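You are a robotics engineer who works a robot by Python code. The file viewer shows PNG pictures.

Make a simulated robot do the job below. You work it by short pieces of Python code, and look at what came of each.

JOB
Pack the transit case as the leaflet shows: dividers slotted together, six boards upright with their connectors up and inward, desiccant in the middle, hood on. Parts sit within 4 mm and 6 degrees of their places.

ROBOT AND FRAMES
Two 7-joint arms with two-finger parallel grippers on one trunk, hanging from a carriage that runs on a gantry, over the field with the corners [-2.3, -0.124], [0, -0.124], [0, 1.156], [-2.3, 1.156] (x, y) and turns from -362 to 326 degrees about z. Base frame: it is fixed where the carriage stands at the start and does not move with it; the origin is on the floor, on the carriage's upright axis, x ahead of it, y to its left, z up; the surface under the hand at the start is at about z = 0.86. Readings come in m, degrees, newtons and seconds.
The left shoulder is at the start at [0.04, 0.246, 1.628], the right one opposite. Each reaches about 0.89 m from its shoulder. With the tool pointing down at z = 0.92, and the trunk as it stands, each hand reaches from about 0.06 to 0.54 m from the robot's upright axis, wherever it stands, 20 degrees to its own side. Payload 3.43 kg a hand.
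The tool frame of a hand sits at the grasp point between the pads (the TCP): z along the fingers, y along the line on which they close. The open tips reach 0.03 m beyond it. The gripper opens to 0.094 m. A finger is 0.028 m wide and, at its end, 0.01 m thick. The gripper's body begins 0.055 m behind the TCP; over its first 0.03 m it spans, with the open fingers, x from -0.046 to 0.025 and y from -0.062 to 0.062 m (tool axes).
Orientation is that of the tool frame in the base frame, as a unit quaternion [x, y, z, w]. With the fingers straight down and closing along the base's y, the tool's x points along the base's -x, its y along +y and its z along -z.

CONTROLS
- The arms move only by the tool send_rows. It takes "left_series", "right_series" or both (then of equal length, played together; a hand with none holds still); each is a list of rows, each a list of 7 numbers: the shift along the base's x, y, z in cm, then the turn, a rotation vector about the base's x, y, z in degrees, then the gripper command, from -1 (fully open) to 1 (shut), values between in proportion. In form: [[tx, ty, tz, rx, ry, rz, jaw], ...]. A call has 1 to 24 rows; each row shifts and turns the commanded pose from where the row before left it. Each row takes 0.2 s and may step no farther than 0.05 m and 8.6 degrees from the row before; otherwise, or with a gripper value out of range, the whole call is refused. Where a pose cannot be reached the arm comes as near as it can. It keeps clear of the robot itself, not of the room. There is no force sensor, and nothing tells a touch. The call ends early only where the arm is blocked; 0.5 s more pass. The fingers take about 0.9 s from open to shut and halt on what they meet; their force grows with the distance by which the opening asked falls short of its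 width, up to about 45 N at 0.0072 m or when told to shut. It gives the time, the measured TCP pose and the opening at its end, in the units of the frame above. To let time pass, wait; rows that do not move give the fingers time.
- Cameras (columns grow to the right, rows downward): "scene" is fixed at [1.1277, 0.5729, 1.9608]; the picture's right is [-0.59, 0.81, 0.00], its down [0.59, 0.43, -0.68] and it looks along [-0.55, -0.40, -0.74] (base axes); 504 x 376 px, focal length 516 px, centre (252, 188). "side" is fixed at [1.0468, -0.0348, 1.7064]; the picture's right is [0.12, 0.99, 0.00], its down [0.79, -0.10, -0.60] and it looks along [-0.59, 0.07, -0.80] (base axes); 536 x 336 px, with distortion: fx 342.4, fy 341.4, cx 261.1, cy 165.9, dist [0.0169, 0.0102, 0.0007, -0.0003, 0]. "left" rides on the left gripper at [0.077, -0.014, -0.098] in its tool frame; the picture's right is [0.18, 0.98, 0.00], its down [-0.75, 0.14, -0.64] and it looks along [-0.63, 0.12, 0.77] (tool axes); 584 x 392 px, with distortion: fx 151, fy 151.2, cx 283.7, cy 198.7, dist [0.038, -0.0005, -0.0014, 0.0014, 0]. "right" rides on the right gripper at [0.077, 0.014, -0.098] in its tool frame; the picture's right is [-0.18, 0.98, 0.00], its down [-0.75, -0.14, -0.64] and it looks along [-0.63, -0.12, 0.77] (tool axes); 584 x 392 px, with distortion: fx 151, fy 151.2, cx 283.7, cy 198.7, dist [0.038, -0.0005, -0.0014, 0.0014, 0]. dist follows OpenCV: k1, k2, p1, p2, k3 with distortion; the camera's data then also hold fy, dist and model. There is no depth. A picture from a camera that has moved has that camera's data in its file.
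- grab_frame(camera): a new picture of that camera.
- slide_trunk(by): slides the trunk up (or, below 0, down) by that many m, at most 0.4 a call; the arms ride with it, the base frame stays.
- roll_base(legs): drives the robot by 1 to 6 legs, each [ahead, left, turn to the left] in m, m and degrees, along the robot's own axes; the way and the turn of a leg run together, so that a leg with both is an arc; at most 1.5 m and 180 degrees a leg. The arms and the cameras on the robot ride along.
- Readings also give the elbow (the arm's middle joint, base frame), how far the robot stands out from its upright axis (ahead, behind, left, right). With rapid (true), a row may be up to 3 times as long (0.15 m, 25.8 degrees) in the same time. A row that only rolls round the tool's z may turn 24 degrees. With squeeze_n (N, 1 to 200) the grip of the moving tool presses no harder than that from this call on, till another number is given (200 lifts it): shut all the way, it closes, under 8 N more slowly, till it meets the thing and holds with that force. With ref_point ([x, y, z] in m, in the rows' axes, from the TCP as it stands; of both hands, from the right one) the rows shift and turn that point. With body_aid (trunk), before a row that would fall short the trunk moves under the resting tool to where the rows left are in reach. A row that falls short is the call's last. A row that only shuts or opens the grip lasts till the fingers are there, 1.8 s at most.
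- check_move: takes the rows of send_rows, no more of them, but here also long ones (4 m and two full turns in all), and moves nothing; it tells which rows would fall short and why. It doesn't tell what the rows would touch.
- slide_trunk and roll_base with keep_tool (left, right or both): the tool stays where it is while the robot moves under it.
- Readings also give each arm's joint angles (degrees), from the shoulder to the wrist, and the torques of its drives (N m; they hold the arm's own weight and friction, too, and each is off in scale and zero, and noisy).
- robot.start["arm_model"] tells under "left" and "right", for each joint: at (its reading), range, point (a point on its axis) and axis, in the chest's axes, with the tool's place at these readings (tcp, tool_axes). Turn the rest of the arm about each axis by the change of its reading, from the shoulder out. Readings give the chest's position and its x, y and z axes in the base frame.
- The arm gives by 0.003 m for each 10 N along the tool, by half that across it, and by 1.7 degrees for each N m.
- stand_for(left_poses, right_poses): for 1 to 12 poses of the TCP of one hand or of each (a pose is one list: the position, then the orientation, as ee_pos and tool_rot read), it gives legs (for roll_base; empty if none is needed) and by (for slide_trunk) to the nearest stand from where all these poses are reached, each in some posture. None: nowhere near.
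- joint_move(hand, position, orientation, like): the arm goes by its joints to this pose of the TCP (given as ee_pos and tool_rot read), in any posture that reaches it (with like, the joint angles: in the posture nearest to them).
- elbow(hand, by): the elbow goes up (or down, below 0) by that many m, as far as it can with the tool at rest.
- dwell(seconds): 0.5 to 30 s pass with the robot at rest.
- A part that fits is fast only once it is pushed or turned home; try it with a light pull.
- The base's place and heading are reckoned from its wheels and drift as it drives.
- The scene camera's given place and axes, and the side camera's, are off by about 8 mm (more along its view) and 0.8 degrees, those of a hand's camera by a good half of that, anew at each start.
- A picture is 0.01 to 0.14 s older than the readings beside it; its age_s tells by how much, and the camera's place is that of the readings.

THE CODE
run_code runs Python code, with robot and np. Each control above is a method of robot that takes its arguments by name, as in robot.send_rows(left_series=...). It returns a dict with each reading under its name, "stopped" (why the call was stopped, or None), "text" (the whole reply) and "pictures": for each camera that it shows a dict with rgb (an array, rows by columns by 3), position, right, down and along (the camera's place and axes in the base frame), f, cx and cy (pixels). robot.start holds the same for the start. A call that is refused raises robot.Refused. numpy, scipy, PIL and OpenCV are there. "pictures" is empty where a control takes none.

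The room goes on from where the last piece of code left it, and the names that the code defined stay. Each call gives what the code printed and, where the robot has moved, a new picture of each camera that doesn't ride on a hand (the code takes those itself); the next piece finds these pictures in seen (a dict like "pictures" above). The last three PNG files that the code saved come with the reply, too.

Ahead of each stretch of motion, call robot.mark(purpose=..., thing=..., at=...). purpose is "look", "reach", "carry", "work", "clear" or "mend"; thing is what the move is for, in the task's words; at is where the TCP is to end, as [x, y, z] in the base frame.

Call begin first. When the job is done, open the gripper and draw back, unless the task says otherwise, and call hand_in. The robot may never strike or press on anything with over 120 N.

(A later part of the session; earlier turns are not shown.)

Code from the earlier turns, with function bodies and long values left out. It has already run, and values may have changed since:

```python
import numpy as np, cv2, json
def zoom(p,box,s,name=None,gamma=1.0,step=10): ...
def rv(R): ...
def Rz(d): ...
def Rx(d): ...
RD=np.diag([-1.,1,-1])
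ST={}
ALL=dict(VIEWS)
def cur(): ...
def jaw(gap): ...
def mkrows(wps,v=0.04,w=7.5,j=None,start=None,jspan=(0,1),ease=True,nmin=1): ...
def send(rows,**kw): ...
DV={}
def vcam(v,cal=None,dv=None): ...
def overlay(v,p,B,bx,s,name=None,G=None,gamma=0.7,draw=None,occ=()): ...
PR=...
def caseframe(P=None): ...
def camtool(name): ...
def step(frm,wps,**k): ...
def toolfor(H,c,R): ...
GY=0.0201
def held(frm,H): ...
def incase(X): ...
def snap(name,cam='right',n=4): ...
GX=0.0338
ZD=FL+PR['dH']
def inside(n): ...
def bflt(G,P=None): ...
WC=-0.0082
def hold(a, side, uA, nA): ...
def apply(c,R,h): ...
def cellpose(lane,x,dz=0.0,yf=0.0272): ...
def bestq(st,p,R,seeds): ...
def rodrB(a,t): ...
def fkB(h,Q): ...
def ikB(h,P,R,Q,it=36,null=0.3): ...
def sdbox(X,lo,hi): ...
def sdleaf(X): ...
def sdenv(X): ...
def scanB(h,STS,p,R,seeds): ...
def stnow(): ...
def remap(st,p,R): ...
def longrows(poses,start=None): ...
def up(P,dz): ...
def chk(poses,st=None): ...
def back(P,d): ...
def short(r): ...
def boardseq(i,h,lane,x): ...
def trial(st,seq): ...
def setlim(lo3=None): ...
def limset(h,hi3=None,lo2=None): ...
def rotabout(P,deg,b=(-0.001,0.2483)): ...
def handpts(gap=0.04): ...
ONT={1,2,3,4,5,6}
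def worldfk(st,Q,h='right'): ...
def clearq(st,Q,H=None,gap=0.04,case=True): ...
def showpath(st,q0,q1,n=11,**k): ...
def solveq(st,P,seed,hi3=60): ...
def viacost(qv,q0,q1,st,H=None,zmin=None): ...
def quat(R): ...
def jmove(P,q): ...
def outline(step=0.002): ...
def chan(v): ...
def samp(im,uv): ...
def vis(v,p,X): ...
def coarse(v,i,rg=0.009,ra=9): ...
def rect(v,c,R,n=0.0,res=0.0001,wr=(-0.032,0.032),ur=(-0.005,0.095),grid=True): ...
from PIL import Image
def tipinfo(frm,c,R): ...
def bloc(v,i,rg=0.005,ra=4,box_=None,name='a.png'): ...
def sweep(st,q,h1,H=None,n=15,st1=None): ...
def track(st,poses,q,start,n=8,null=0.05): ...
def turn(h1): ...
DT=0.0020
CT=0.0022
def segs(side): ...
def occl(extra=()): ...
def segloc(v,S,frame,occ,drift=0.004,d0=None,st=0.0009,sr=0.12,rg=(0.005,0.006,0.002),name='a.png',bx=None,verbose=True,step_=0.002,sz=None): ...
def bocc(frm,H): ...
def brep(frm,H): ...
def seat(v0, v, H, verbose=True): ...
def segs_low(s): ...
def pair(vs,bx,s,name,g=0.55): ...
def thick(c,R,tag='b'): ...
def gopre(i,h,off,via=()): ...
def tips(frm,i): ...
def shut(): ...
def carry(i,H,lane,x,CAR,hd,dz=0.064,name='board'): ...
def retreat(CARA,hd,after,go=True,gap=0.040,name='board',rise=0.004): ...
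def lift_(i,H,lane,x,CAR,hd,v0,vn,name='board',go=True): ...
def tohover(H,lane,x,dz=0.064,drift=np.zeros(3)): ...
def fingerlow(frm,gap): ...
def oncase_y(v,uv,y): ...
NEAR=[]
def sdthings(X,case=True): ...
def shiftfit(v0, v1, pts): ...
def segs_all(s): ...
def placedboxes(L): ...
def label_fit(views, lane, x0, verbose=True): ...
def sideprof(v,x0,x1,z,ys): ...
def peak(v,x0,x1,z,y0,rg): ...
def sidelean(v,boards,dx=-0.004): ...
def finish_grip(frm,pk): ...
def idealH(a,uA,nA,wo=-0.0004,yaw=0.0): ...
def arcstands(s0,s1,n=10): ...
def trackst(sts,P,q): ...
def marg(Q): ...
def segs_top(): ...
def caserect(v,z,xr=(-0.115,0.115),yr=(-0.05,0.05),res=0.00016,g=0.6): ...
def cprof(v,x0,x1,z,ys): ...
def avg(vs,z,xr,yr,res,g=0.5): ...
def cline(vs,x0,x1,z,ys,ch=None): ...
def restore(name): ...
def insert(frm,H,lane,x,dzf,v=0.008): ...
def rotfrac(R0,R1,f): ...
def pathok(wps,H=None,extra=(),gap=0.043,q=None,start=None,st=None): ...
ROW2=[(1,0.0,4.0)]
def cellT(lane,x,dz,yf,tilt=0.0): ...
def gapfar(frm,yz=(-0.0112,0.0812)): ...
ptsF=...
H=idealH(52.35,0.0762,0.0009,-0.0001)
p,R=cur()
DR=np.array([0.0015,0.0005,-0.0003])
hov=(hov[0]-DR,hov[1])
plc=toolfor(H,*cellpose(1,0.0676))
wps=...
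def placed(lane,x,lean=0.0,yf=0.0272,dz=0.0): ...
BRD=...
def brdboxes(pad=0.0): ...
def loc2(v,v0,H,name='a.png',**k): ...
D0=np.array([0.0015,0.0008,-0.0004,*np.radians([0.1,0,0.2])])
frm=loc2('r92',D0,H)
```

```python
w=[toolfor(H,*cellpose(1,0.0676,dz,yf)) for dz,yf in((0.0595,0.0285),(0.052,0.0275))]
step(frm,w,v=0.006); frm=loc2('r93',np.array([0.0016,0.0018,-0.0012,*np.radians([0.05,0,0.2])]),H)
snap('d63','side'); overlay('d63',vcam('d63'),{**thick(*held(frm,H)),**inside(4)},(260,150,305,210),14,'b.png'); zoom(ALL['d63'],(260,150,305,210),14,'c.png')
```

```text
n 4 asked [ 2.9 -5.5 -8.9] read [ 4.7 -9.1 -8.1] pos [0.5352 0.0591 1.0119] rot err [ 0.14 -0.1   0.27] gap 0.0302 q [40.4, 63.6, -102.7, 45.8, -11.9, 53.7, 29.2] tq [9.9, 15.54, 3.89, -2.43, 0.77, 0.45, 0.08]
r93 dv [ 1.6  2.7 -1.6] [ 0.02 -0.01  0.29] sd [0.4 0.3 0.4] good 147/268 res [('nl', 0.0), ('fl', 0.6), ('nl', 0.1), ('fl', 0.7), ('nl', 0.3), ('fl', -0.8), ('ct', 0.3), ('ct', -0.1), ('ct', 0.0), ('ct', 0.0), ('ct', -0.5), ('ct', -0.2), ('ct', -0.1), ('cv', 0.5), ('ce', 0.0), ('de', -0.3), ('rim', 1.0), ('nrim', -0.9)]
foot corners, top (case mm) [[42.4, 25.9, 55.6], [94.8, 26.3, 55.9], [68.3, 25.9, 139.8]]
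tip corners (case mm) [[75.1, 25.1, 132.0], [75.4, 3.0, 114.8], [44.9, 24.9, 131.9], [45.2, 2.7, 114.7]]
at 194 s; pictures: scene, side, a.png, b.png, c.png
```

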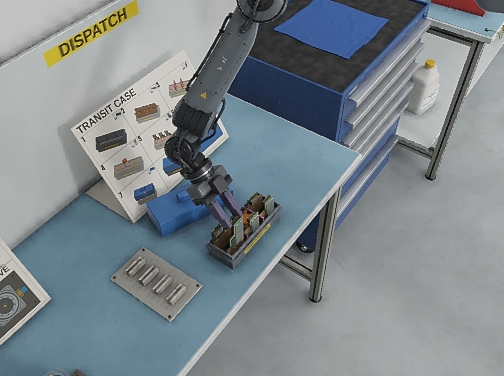

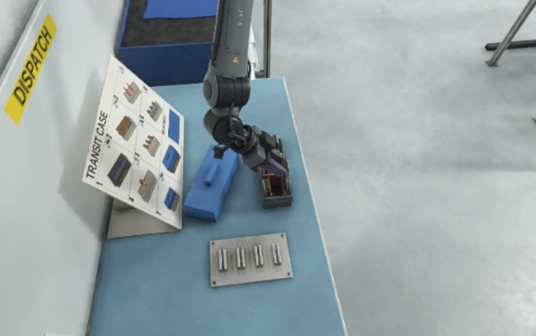

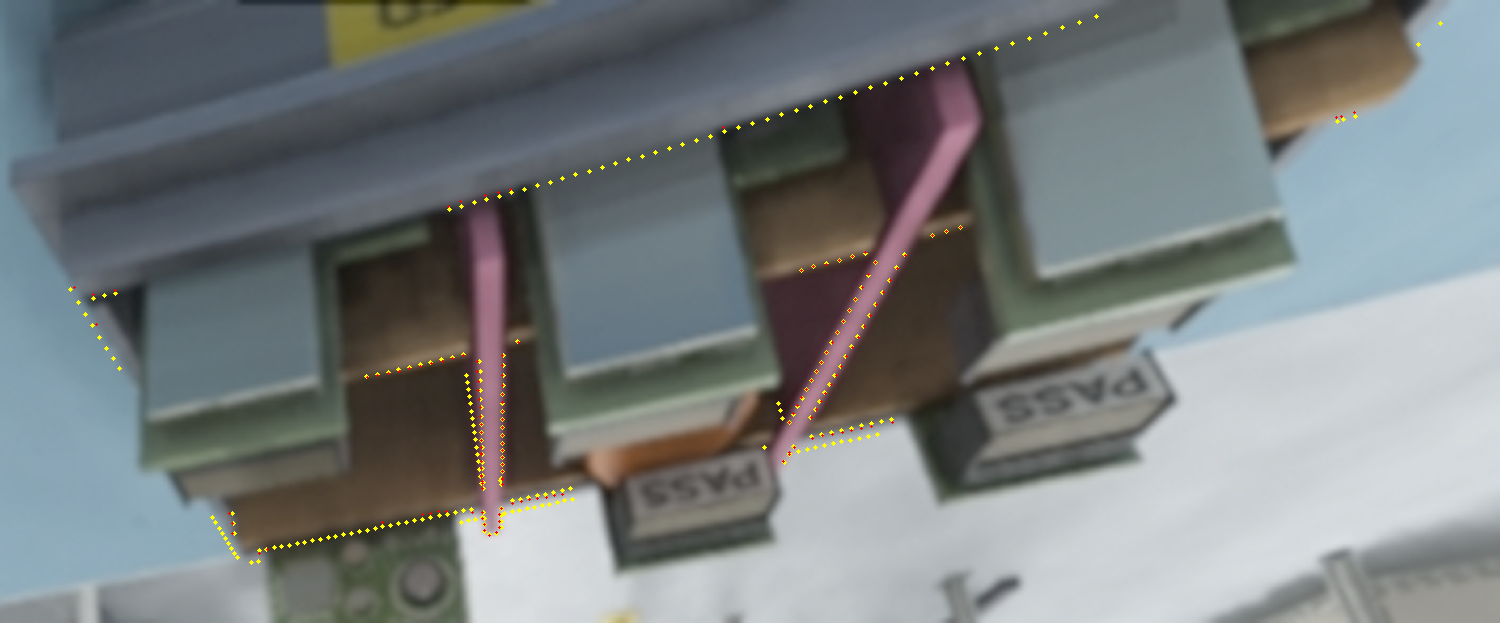

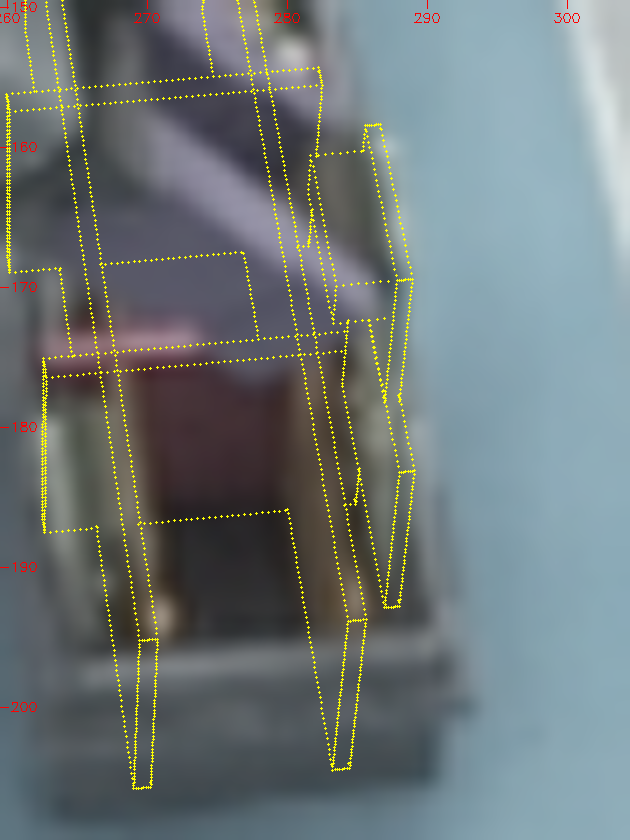

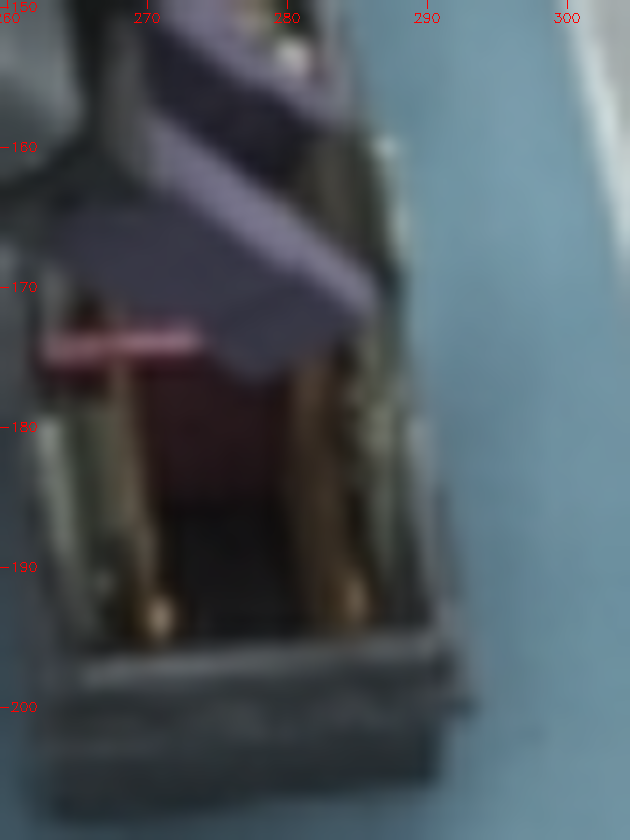

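```python
D1=np.array([0.0016,0.0022,-0.0014,*np.radians([0.03,0,0.25])])
step(frm,[(frm[0]+[-0.0006,0.0018,-0.001],frm[1]),(frm[0]+[-0.0008,0.0020,-0.005],frm[1])],v=0.003,ease=False); frm=loc2('r94',D1,H,name=None)
snap('s63','scene'); print('case shift',shiftfit('s57','s63',ptsF)*[1000,1000,1])
```

```text
n 3 asked [-0.8  2.  -5. ] read [-1.5  3.5 -6.2] pos [0.5337 0.0626 1.0057] rot err [-0.01  0.13 -0.15] gap 0.0302 q [39.7, 62.6, -102.4, 44.6, -11.6, 53.8, 29.4] tq [10.01, 15.25, 3.81, -2.67, 0.76, 0.47, 0.08]
r94 dv [ 2.3  3.  -1.7] [ 0.01 -0.03  0.31] sd [0.4 0.3 0.4] good 148/266 res [('nl', -0.2), ('fl', 0.5), ('nl', 0.1), ('fl', 0.5), ('nl', 0.4), ('fl', -0.8), ('ct', 0.2), ('ct', -0.1), ('ct', -0.1), ('ct', 0.2), ('ct', -0.3), ('ct', -0.1), ('ct', -0.0), ('cv', 0.6), ('ce', -0.2), ('de', -0.2), ('nrim', -0.5)]
foot corners, top (case mm) [[42.1, 28.6, 50.1], [94.6, 29.1, 50.2], [68.1, 28.6, 134.2]]
tip corners (case mm) [[74.9, 27.8, 126.4], [75.2, 5.7, 109.2], [44.7, 27.5, 126.3], [45.0, 5.4, 109.1]]
case shift [-0.2604  0.0703  0.016 ]
at 195 s; pictures: scene, side
```

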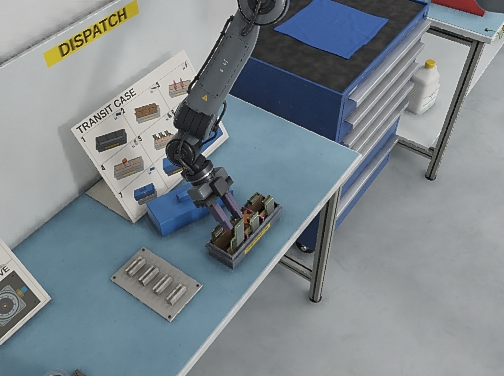

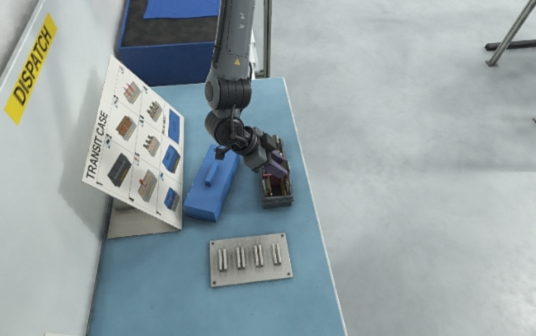

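```python
w=[toolfor(H,*cellpose(1,0.0676,dz,yf)) for dz,yf in((0.042,0.0281),(0.025,0.0279),(0.003,0.0275))]
step(frm,w,v=0.006); frm=loc2('r95',D1,H); gapfar(frm,(-0.023,0.0835))
snap('s64','scene'); print('case shift',shiftfit('s57','s64',ptsF)*[1000,1000,1])
snap('d64','side'); overlay('d64',vcam('d64'),{**thick(*held(frm,H)),**inside(4)},(260,150,305,210),14,'b.png'); zoom(ALL['d64'],(260,150,305,210),14,'c.png')
```

```text
n 9 asked [ -0.7  -1.  -44.5] read [ -0.1  -1.1 -44.4] pos [0.5336 0.0615 0.9613] rot err [ 0.07  0.19 -0.83] gap 0.0302 q [32.9, 49.6, -99.4, 22.6, -8.8, 62.4, 30.5] tq [10.46, 15.22, 2.14, -3.82, 0.75, 0.59, 0.11]
r95 dv [ 2.   2.4 -0.5] [ 0.09 -0.04  0.18] sd [0.3 0.4 0.3] good 163/185 res [('nl', 0.2), ('fl', -1.2), ('nl', 0.7), ('nl', 0.6), ('fl', -0.4), ('ct', 0.4), ('ct', -0.0), ('ct', -0.4), ('ct', -0.6), ('cv', 0.5), ('rim', 0.9), ('nrim', -0.4)]
foot corners, top (case mm) [[41.9, 27.4, 7.2], [94.3, 26.9, 7.1], [68.3, 26.9, 91.1]]
tip corners (case mm) [[75.1, 25.9, 83.3], [74.8, 3.8, 66.1], [44.9, 26.2, 83.4], [44.6, 4.1, 66.2]]
finger gap to far connector 10.7 mm
case shift [-0.2964  0.034  -0.0246]
at 197 s; pictures: scene, side, a.png, b.png, c.png
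```

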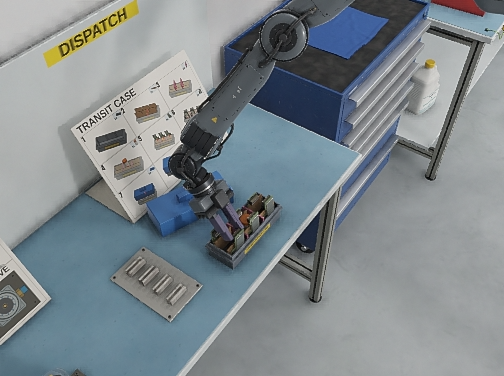

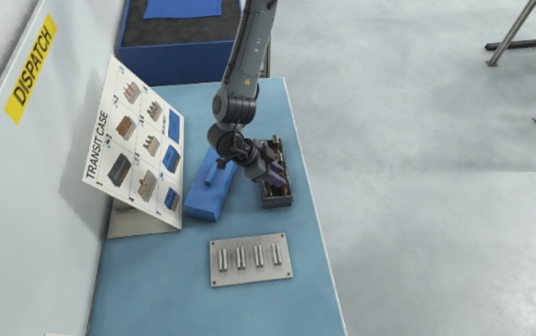

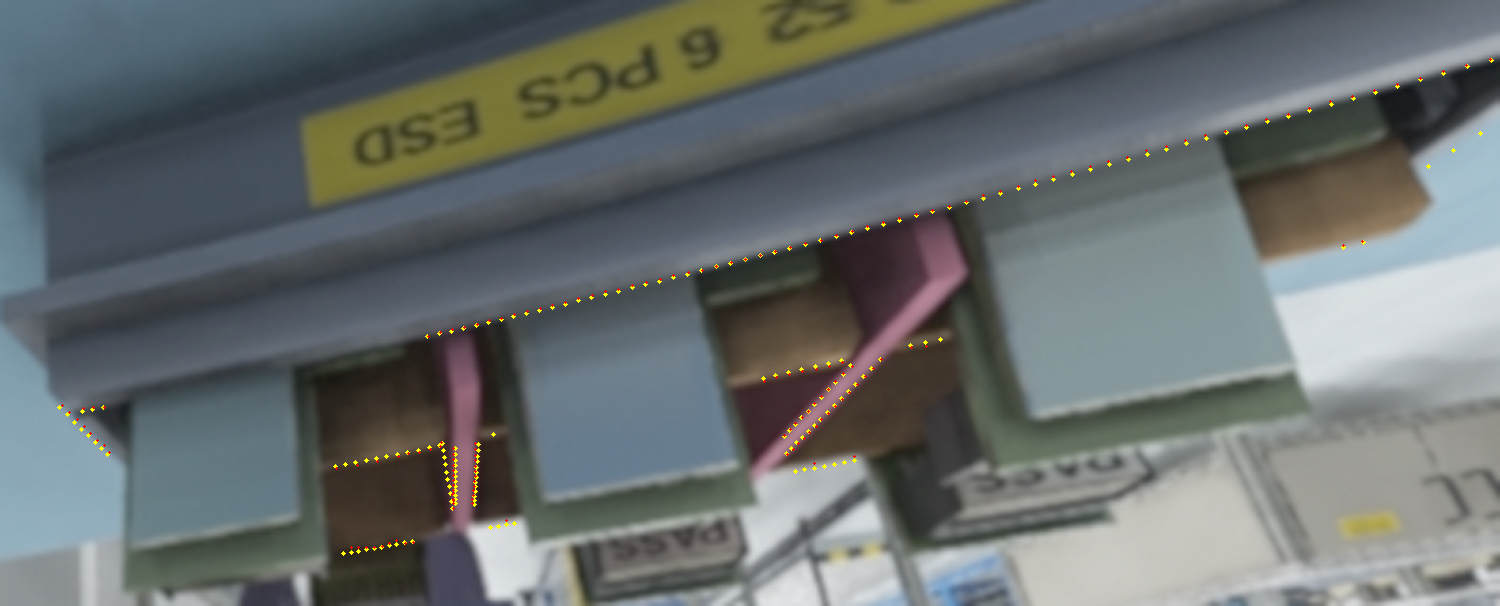

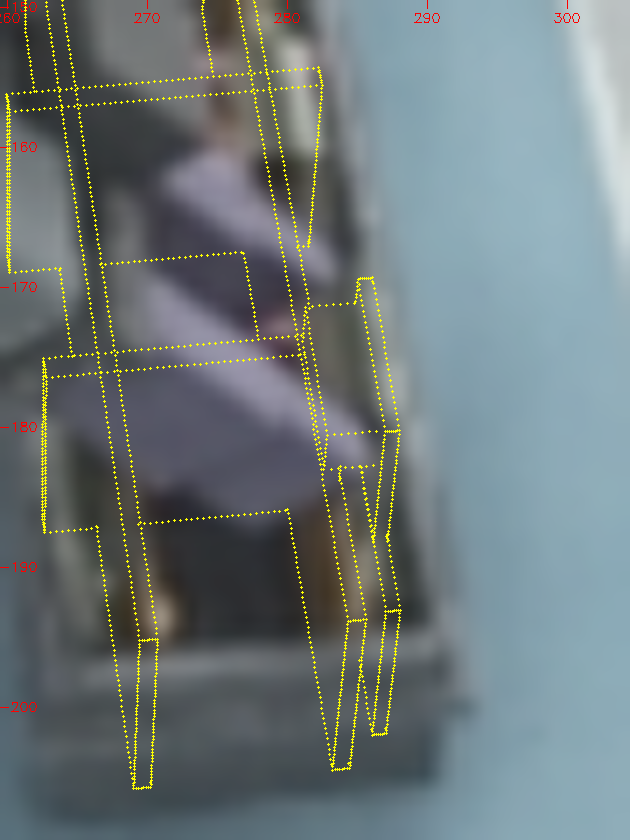

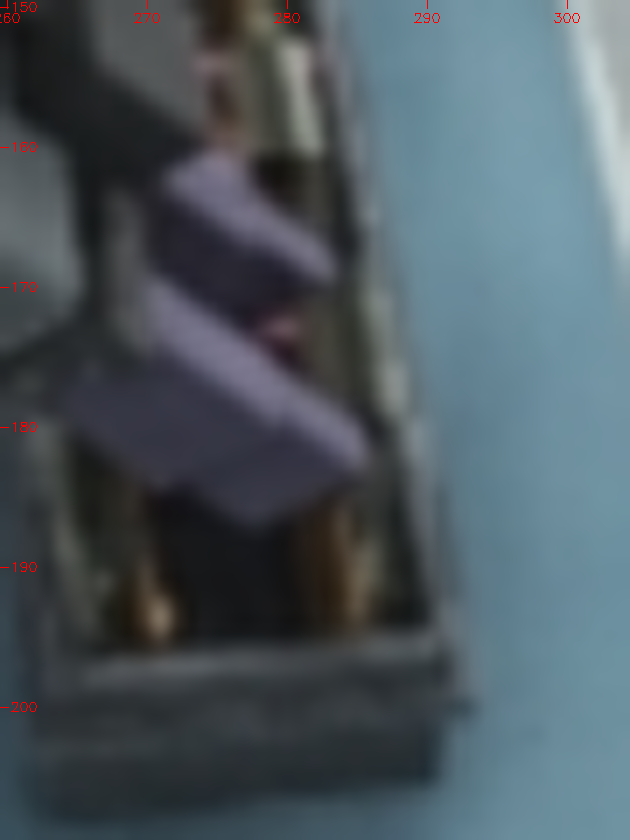

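```python
step(frm,[(frm[0]+[-0.0003,-0.0012,-0.004],frm[1])],v=0.002,ease=False); frm=loc2('r96',D1,H,name=None)
snap('s65','scene'); snap('d65','side'); print('case shift',shiftfit('s64','s65',ptsF)*[1000,1000,1]); pair(['r95','r96'],(235,130,335,215),8,'a.png',0.7)
```

```text
n 3 asked [-0.3 -1.2 -4. ] read [-0.3 -1.6 -2.3] pos [0.5333 0.0599 0.959 ] rot err [-0.1   0.07 -0.28] gap 0.0302 q [32.0, 47.0, -99.6, 17.5, -7.5, 65.0, 31.4] tq [10.61, 15.85, 1.8, -3.91, 0.64, 0.42, 0.06]
r96 dv [ 2.2  2.4 -1.1] [ 0.03 -0.05  0.17] sd [0.3 0.4 0.3] good 152/179 res [('nl', -0.1), ('nl', 0.7), ('nl', 0.3), ('fl', 0.3), ('ct', 0.4), ('ct', -0.0), ('ct', -0.4), ('ct', -0.6), ('cv', 0.9), ('rim', 0.9), ('nrim', -0.4)]
foot corners, top (case mm) [[41.5, 25.2, 3.6], [93.9, 24.7, 3.4], [67.9, 24.7, 87.5]]
tip corners (case mm) [[74.7, 23.8, 79.7], [74.4, 1.7, 62.5], [44.5, 24.1, 79.8], [44.2, 1.9, 62.6]]
case shift [-0.077  -0.1569 -0.0214]
at 198 s; pictures: scene, side, a.png
```

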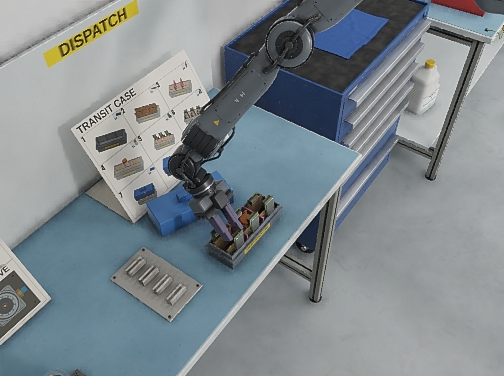

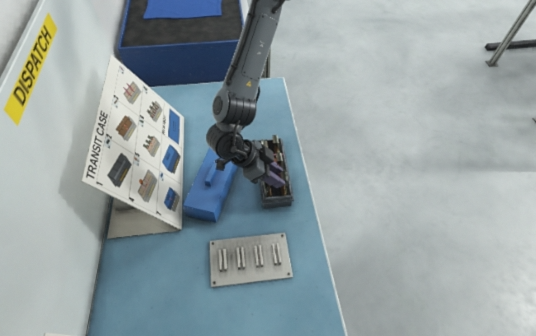

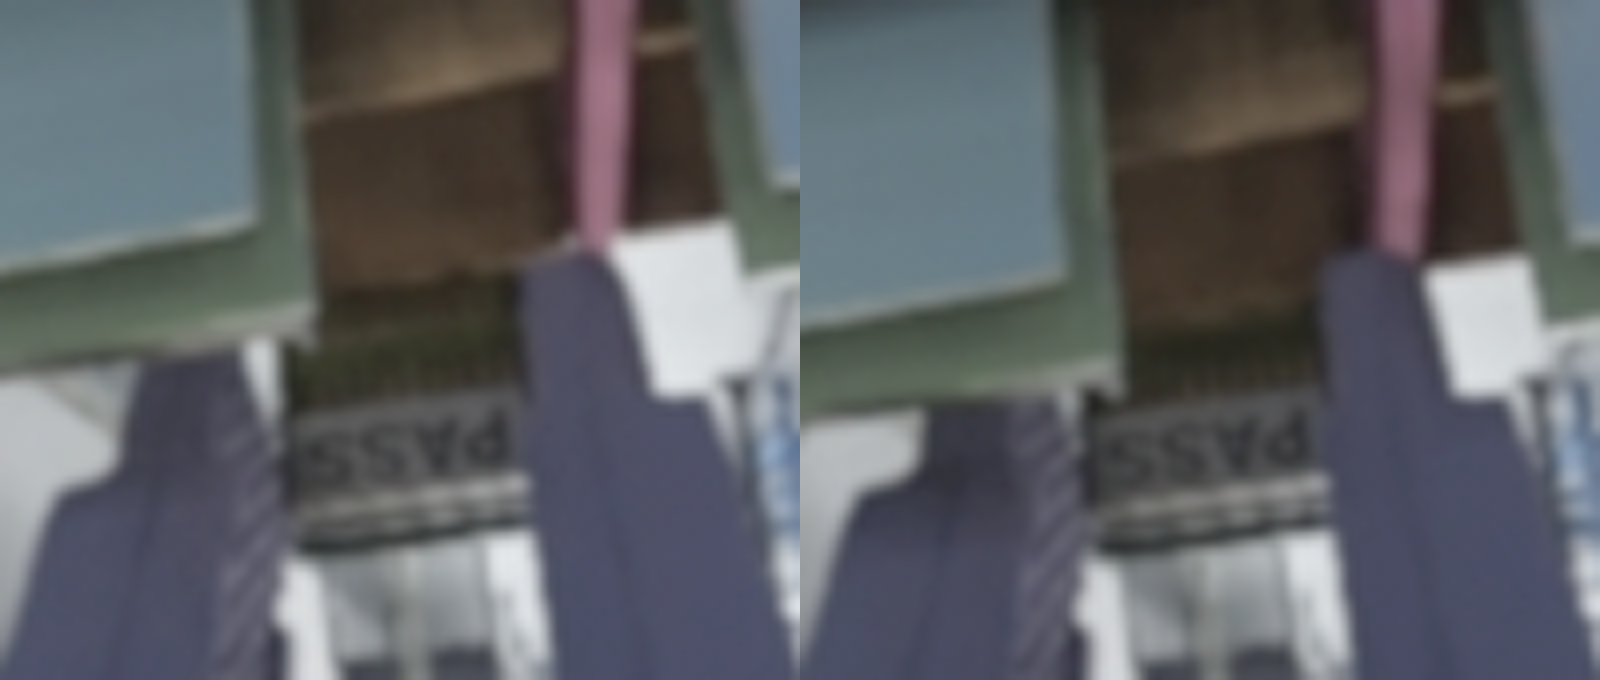

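```python
step(frm,[(frm[0]+[0,0.0001,-0.0013],frm[1])]); frm=loc2('r97',D1,H,name=None)
robot.mark(purpose='clear',thing='board 6',at=back(cur(),0.04)[0].tolist())
r=send([[0,0,0,0,0,0,jaw(0.043)]]); print(ST['right_finger_gap'],r['t']); snap('r98'); pair(['r97','r98'],(235,130,335,215),8,'a.png',0.7)
snap('s66','scene'); print('case shift',shiftfit('s64','s66',ptsF)*[1000,1000,1])
```

```text
n 1 asked [ 0.   0.1 -1.3] read [-0.3  0.7 -1.6] pos [0.533  0.0606 0.9574] rot err [-0.08  0.15 -0.07] gap 0.0302 q [31.7, 46.3, -99.6, 16.2, -7.1, 65.5, 31.7] tq [11.01, 15.72, 1.61, -3.96, 0.61, 0.44, 0.08]
r97 dv [ 2.1  2.8 -1.2] [ 0.04 -0.    0.24] sd [0.3 0.4 0.3] good 144/174 res [('nl', 0.5), ('nl', 0.5), ('nl', -0.1), ('fl', -0.4), ('ct', 0.1), ('ct', -0.2), ('ct', 0.1), ('ct', 0.0), ('nrim', -0.4)]
foot corners, top (case mm) [[40.5, 26.1, 1.7], [92.9, 25.6, 1.5], [67.1, 25.7, 85.6]]
tip corners (case mm) [[73.9, 24.7, 77.8], [73.6, 2.6, 60.6], [43.7, 25.0, 77.9], [43.4, 2.8, 60.8]]
0.043 199.2
case shift [ 0.0171 -0.247  -0.0432]
at 199 s; pictures: scene, side, a.png
```

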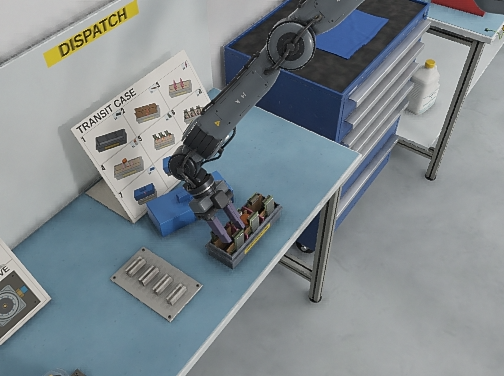

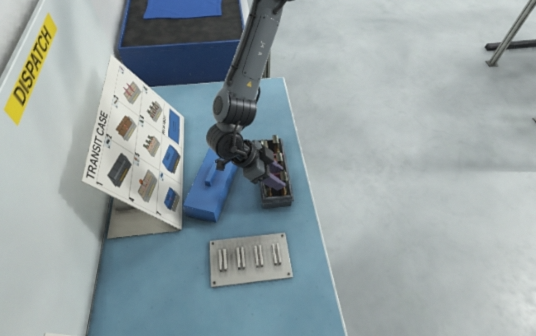

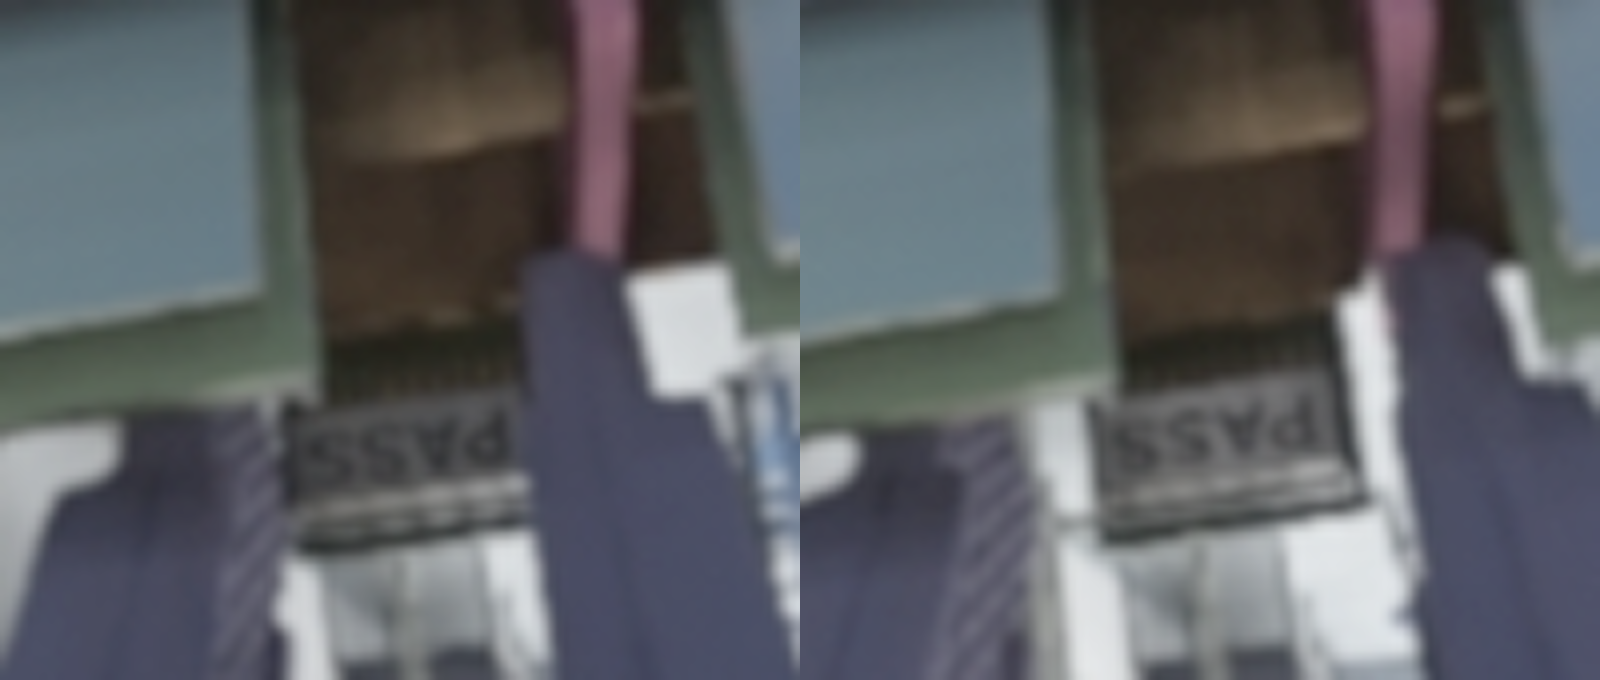

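```python
NEAR.append(0.0676); BRD['n+']=(1,0.067,1.5,0.0258); S=stnow(); p,R=cur(); c,Rc=caseframe()
for yaw in(0,180):
    Rt=Rc@Rz(yaw)@RD; out=[]
    for nm,P in(('look',(c+Rc@[0.02 if yaw else -0.02,0,0.17],Rt)),('f+',(c+Rc@[0.076,-0.022,0.1],Rt)),('n-',(c+Rc@[-0.09,0.022,0.1],Rt)),('hood',(np.array([0.483,-0.106,0.957]),Rz(-21+yaw)@RD)),('hoodup',(np.array([0.483,-0.106,1.06]),Rz(-21+yaw)@RD)),('over',(c+[0,0,0.2],Rt)),('on',(c+[0,0,0.133],Rt))):
        s,q=scanB('right',[S],*P,[[35,65,-85,70,-45,5,120 if yaw==0 else -60]]); print(yaw,nm,np.round(q[0]),np.round(s))
```

```text
0 look [ 35.  79. -84.  90. -42.  -9. 119.] [42.]
0 f+ [ 41.  58. -89.  50. -43.   5. 106.] [41.]
0 n- [ 24.  73. -86.  90. -29. -15. 119.] [53.]
0 hood [ 29.  63. -87.  38. -33.  20. 118.] [36.]
0 hoodup [ 31.  83. -82.  66. -41.  12. 121.] [43.]
0 over [ 39.  81. -83.  91. -47.  -8. 119.] [37.]
0 on [ 35.  72. -85.  80. -40.  -7. 116.] [44.]
180 look [ 40.  75. -85.  83. -45.  -6. -63.] [39.]
180 f+ [ 42.  58. -89.  50. -42.   5. -73.] [42.]
180 n- [ 25.  73. -86.  90. -29. -15. -61.] [54.]
180 hood [ 29.  63. -89.  39. -32.  21. -61.] [37.]
180 hoodup [ 32.  83. -82.  66. -41.  12. -59.] [43.]
180 over [ 40.  81. -83.  91. -47.  -8. -61.] [37.]
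180 on [ 36.  72. -86.  80. -40.  -7. -64.] [44.]
at 199 s; pictures: none, as the robot has not moved
```

```python
RT=Rc@RD; LK=(c+Rc@[-0.02,0.0,0.165]-DR,RT)
wps=[(p+[0,-0.017,0.028],R),(p+[-0.015,-0.012,0.068],rotfrac(R,RT,0.3)),LK]
if pathok(wps):
    robot.mark(purpose='look',thing='boards',at=LK[0].tolist())
    step((p,R),wps,v=0.025,w=8,j=jaw(0.05),jspan=(0.5,1.0)); snap('r99',n=8); zoom(ALL['r99'],(200,0,400,260),5,'b.png',gamma=0.7)
    snap('d67','side'); snap('s67','scene'); zoom(ALL['d67'],(245,125,305,215),10,'c.png')
```

```text
OK end q [ 32.  78. -81.  90. -41. -10. 118.] marg [14, 22, 26, 30, 46, 56, 59, 62, 55, 43] {'case': [-8, -3, 2, 4, 1, -1, 3, 9, 15, 21, 27, 33, 39, 39, 40, 42, 43, 46, 48]}
n 15 asked [-79.4   7.5  70.4] read [-79.3   5.4  70.2] pos [0.4539 0.0657 1.0277] rot err [-0.34  0.12  0.13] gap 0.0539 q [2.5, 75.1, -43.4, 88.8, -49.1, -14.4, 111.6] tq [7.43, 17.05, 6.84, 1.75, 0.09, -0.08, 0.11]
at 203 s; pictures: scene, side, b.png, c.png
```

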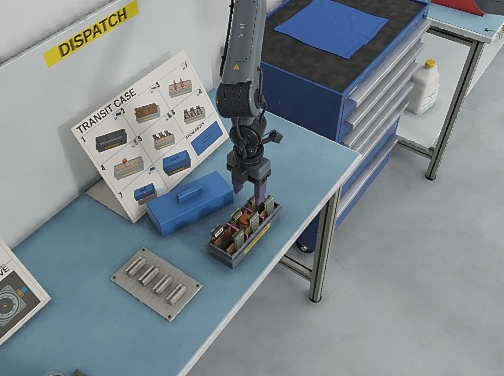

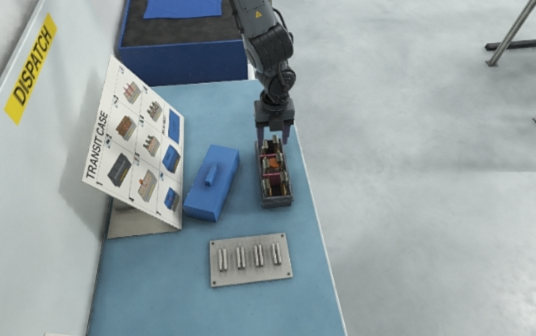

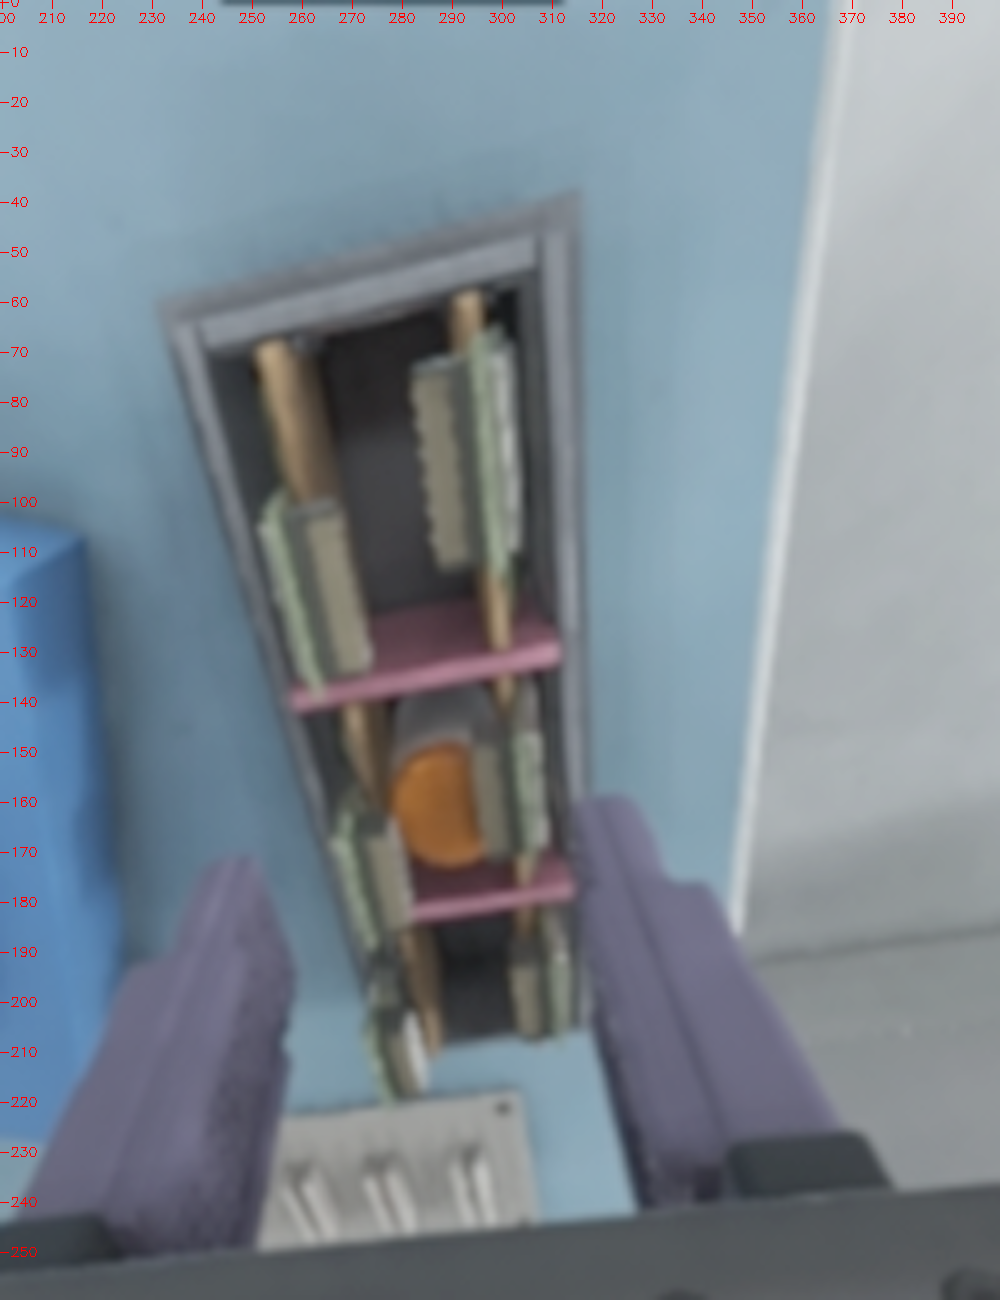

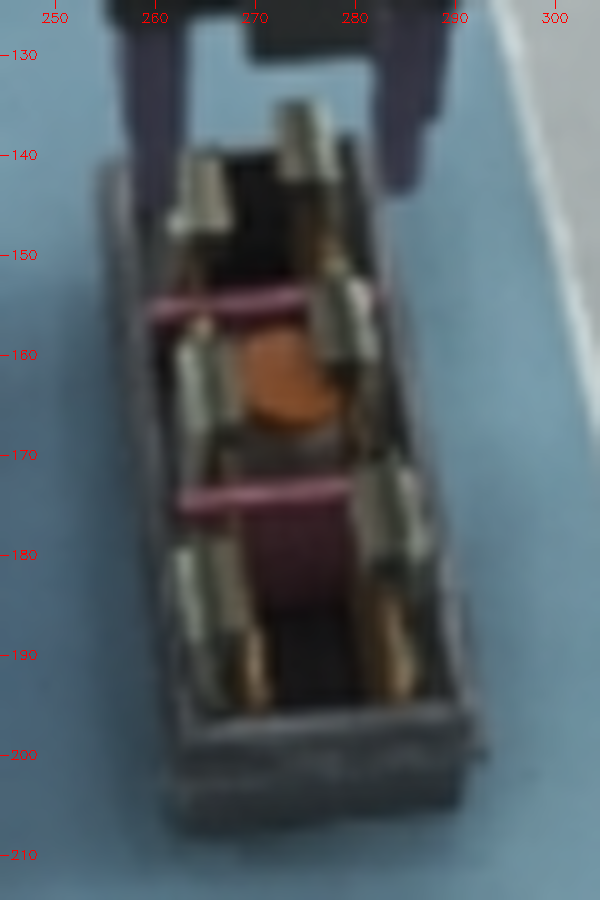

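```python
def segs_end():
    S=[]; L,W,Hh,w=PR['kL'],PR['kW'],PR['kH'],PR['kw']
    for s in(-1,1):
        for x0,x1 in((-0.098,-0.04),(-0.028,0.028),(0.04,0.098)):
            S.append(((x0,s*(W-w),Hh),(x1,s*(W-w),Hh),'in%+d'%s))
        S.append(((-0.1,s*(W+0.0048),0.037),(0.1,s*(W+0.0048),0.037),'ledge%+d'%s))
    for x in(-GX,GX):
        for e in(-CT,CT): S.append(((x+e,-0.014,ZD),(x+e,0.014,ZD),'ct'))
        for s in(-1,1): S.append(((x-0.001,s*PR['cL'],ZD),(x+0.001,s*PR['cL'],ZD),'ce%+d'%s))
    S.append(((-L+w,-0.014,Hh),(-L+w,0.014,Hh),'endin')); S.append(((-L,-0.035,Hh),(-L,0.035,Hh),'endout'))
    return S
frm=segloc('r99',segs_end(),caseframe(),occl(list(brdboxes(0.002).values())),drift=0.0005,d0=np.array([0.0016,0.001,-0.0005,0,0,0.003]),rg=(0.003,0.003,0.002),name=None)
print(incase(vcam('r99')['position']))
Image.fromarray(np.vstack([caserect('r99',z,(-0.115,0.115),(-0.046,0.046),0.00016,0.55) for z in(0.0858,0.0482)])).save('a.png')
Image.fromarray(caserect('r99',ZD,(-0.115,0.115),(-0.046,0.046),0.00016,0.55)).save('b.png')
def gpeak(vs,x0,x1,z,y0,y1,ch=(-0.5,1,-0.5)):
    ys=np.arange(y0,y1,0.0001); f=cline(vs,x0,x1,z,ys,ch); k=f.argmax(); m=(f>0.5*(f[k]+np.median(f)))&(abs(ys-ys[k])<0.003); return 1000*(ys[m]*(f[m]-f[m].min())).sum()/(f[m]-f[m].min()).sum()
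for k,(l,x,a,yf) in BRD.items():
    xc=x+l*WC; print(k,'top centre %.1f'%gpeak(['r99'],xc-0.012,xc+0.012,0.0858,*sorted((l*0.015,l*0.04))))
```

```text
r99 dv [ 2.1  0.  -2.3] [-0.05  0.01  0.19] sd [0.4 0.4 0.5] good 292/348 res [('in-1', -0.2), ('in-1', -0.3), ('ledge-1', -0.2), ('in+1', 0.9), ('in+1', -1.0), ('ledge+1', 0.4), ('ct', 0.3), ('ct', -0.1), ('ce-1', -0.6), ('ce+1', 0.5), ('ct', 0.3), ('ct', -0.8), ('endin', 0.6), ('endout', -0.6)]
[-0.0954  0.0121  0.252 ]
f+ top centre -32.8
f0 top centre -23.9
f- top centre -20.7
n0 top centre 21.0
n- top centre 19.8
n+ top centre 24.9
at 203 s; pictures: a.png, b.png
```

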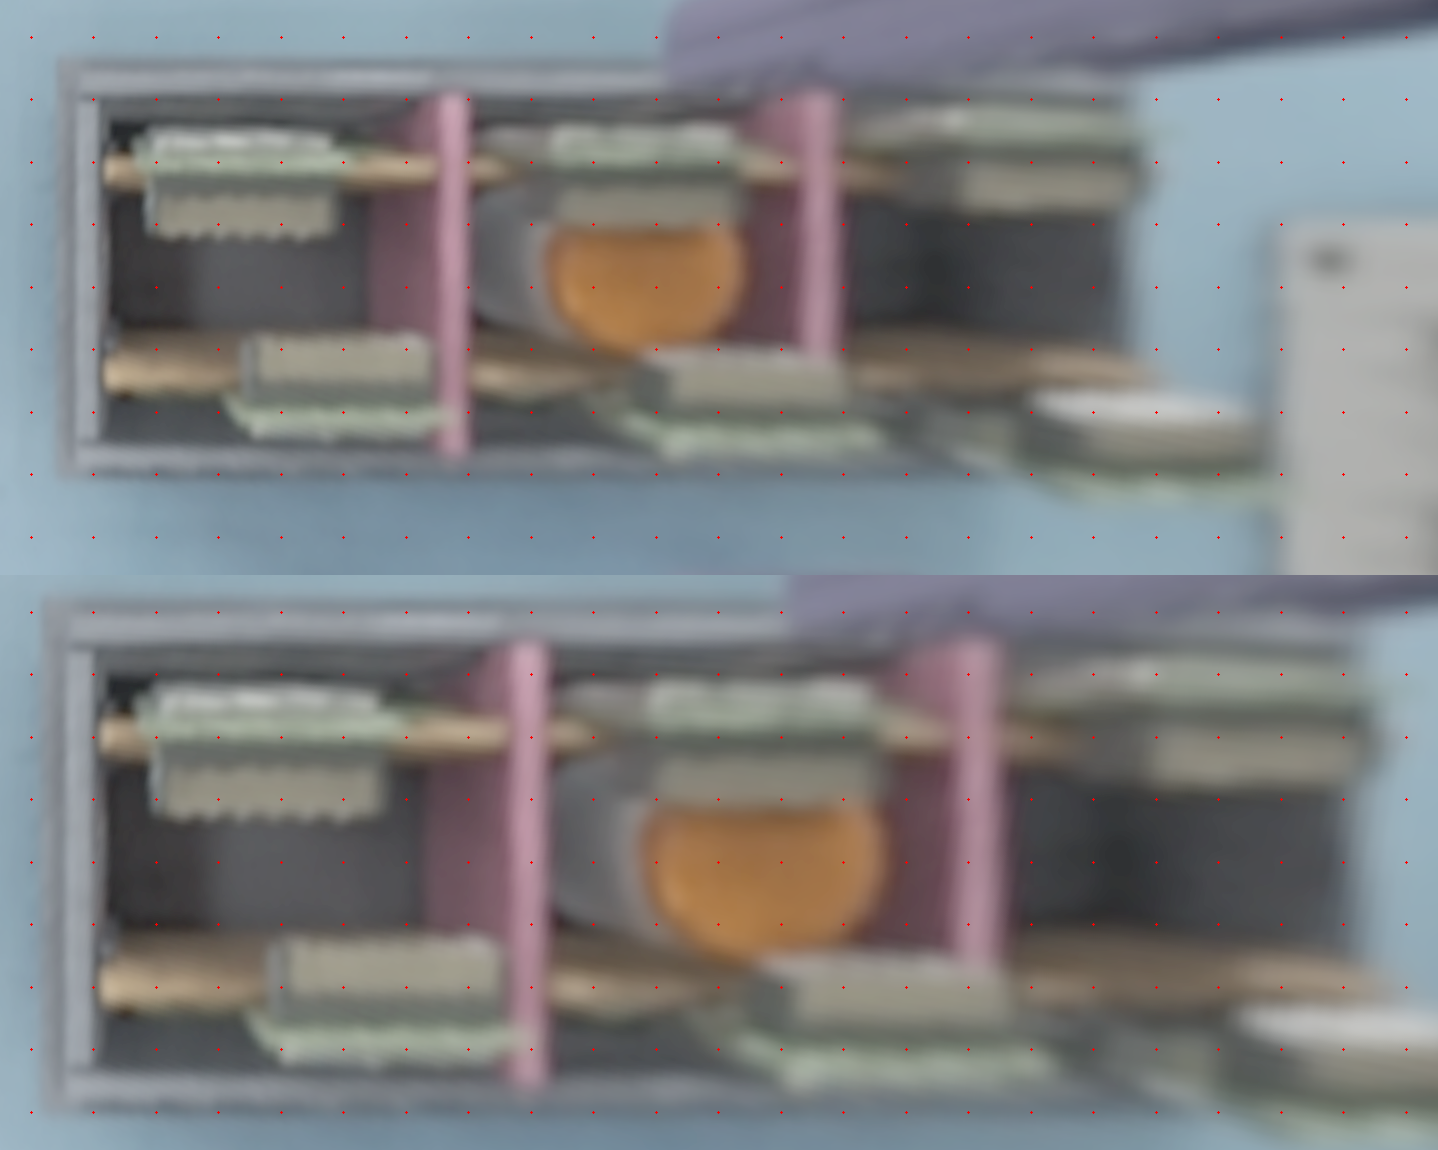

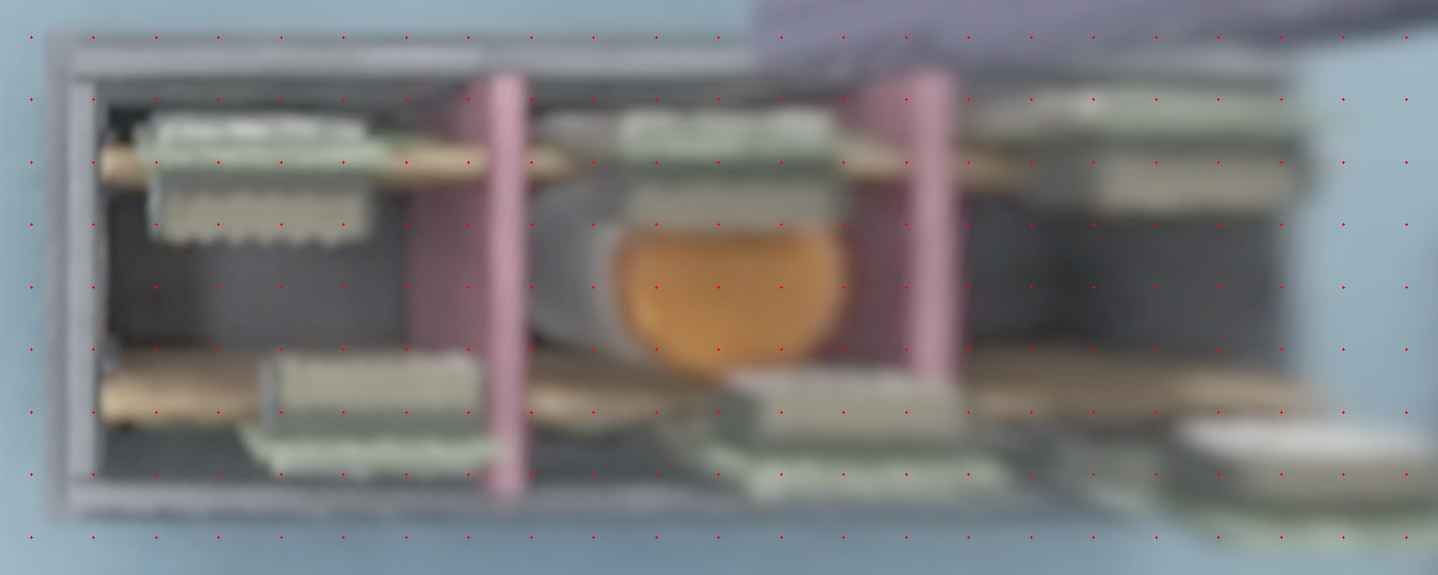

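```python
BRD.update({'n0':(1,0.0,5.2,0.0276),'n-':(1,-0.0676,7.0,0.0288),'n+':(1,0.067,1.8,0.0258)})
def segs_along(yc):
    S=[]; L,W,Hh,w=PR['kL'],PR['kW'],PR['kH'],PR['kw']
    for s in(-1,1):
        ye=s*GY+DT*np.sign(s*GY-yc)
        for x0,x1 in((-0.095,-0.04),(-0.028,0.028),(0.04,0.094)):
            S.append(((x0,ye,ZD),(x1,ye,ZD),'div%+d'%s)); S.append(((x0,s*(W-w),Hh),(x1,s*(W-w),Hh),'in%+d'%s))
    for x in(-GX,GX):
        for e in(-CT,CT): S.append(((x+e,-0.014,ZD),(x+e,0.014,ZD),'ct'))
        for s in(-1,1): S.append(((x-0.001,s*0.0331,ZD),(x+0.001,s*0.0331,ZD),'ce%+d'%s))
    S.append(((-L+w,-0.014,Hh),(-L+w,0.014,Hh),'endin'))
    return S
D2=np.array([0.0018,0.0002,-0.0012,0,0,0.003])
def loc3(v,name='a.png',**k):
    if v not in ALL: snap(v)
    yc=incase(vcam(v,None,D2)['position'])[1]
    frm=segloc(v,segs_along(yc),caseframe(),occl(list(brdboxes(0.0015).values())),drift=0.0003,d0=D2,rg=(0.002,0.003,0.001),sz=0.0005,name=name,**k)
    print('tip centre (case mm)',np.round(incase(frm[0]+0.03*frm[1][:,2])*1000,1),'rot',np.round(np.degrees(rv(frm[1]@RT.T)),2)); return frm
frm=loc3('r99',name=None)
def pinchpose(k,z=0.0700,face=0.0256):
    l,x,a,yf=BRD[k]; c,Rc=caseframe(); return c+Rc@[x+l*WC,l*(face-0.00345),z+0.03],Rc@RD
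P=pinchpose('n-'); wps=[up(P,0.026)]
if pathok(wps,extra=[P],gap=0.036):
    robot.mark(purpose='mend',thing='board 5',at=P[0].tolist())
    step(frm,wps,v=0.025,j=jaw(0.036),nmin=4); frm=loc3('r100')
```

```text
r99 dv [ 2.3 -0.3 -2. ] [-0.01  0.02  0.2 ] sd [0.4 0.4 0.4] good 183/244 res [('div-1', 0.7), ('in-1', -0.6), ('div-1', 0.4), ('in-1', -0.5), ('div-1', 0.5), ('div+1', -0.0), ('in+1', 1.3), ('in+1', 0.8), ('ct', -0.0), ('ct', -0.3), ('ce-1', -0.5), ('ce+1', -0.0), ('ct', 0.1), ('ct', -0.9), ('endin', 0.4)]
tip centre (case mm) [-18.8  -2.  132.8] rot [-0.31  0.02  0.39]
OK end q [ -3.  73. -47.  93. -41. -19. 113.] marg [35, 38, 40, 43] {'case': [47, 41, 35, 29, 22, 16, 11]}
n 4 asked [-56.8  24.4 -36.8] read [-57.4  26.4 -38.4] pos [0.3965 0.0921 0.9893] rot err [ 0.23 -0.   -0.21] gap 0.0382 q [-3.8, 73.0, -46.0, 93.4, -40.6, -19.4, 113.4] tq [5.66, 16.18, 5.75, 2.73, 0.06, -0.01, 0.1]
r100 dv [ 2.  -0.2 -1.2] [-0.02 -0.02  0.06] sd [0.4 0.4 0.4] good 167/198 res [('div-1', 0.6), ('in-1', -0.7), ('div-1', 0.6), ('div+1', -0.7), ('in+1', 0.6), ('div+1', -0.1), ('in+1', 0.4), ('in+1', 0.3), ('ct', 0.4), ('ct', -0.3), ('ce+1', -0.4), ('ct', 0.3), ('ct', -1.0), ('ce+1', -0.3), ('endin', 0.0)]
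tip centre (case mm) [-76.1  23.6  95.4] rot [ 0.2  -0.09 -0.16]
at 204 s; pictures: scene, side, a.png
```

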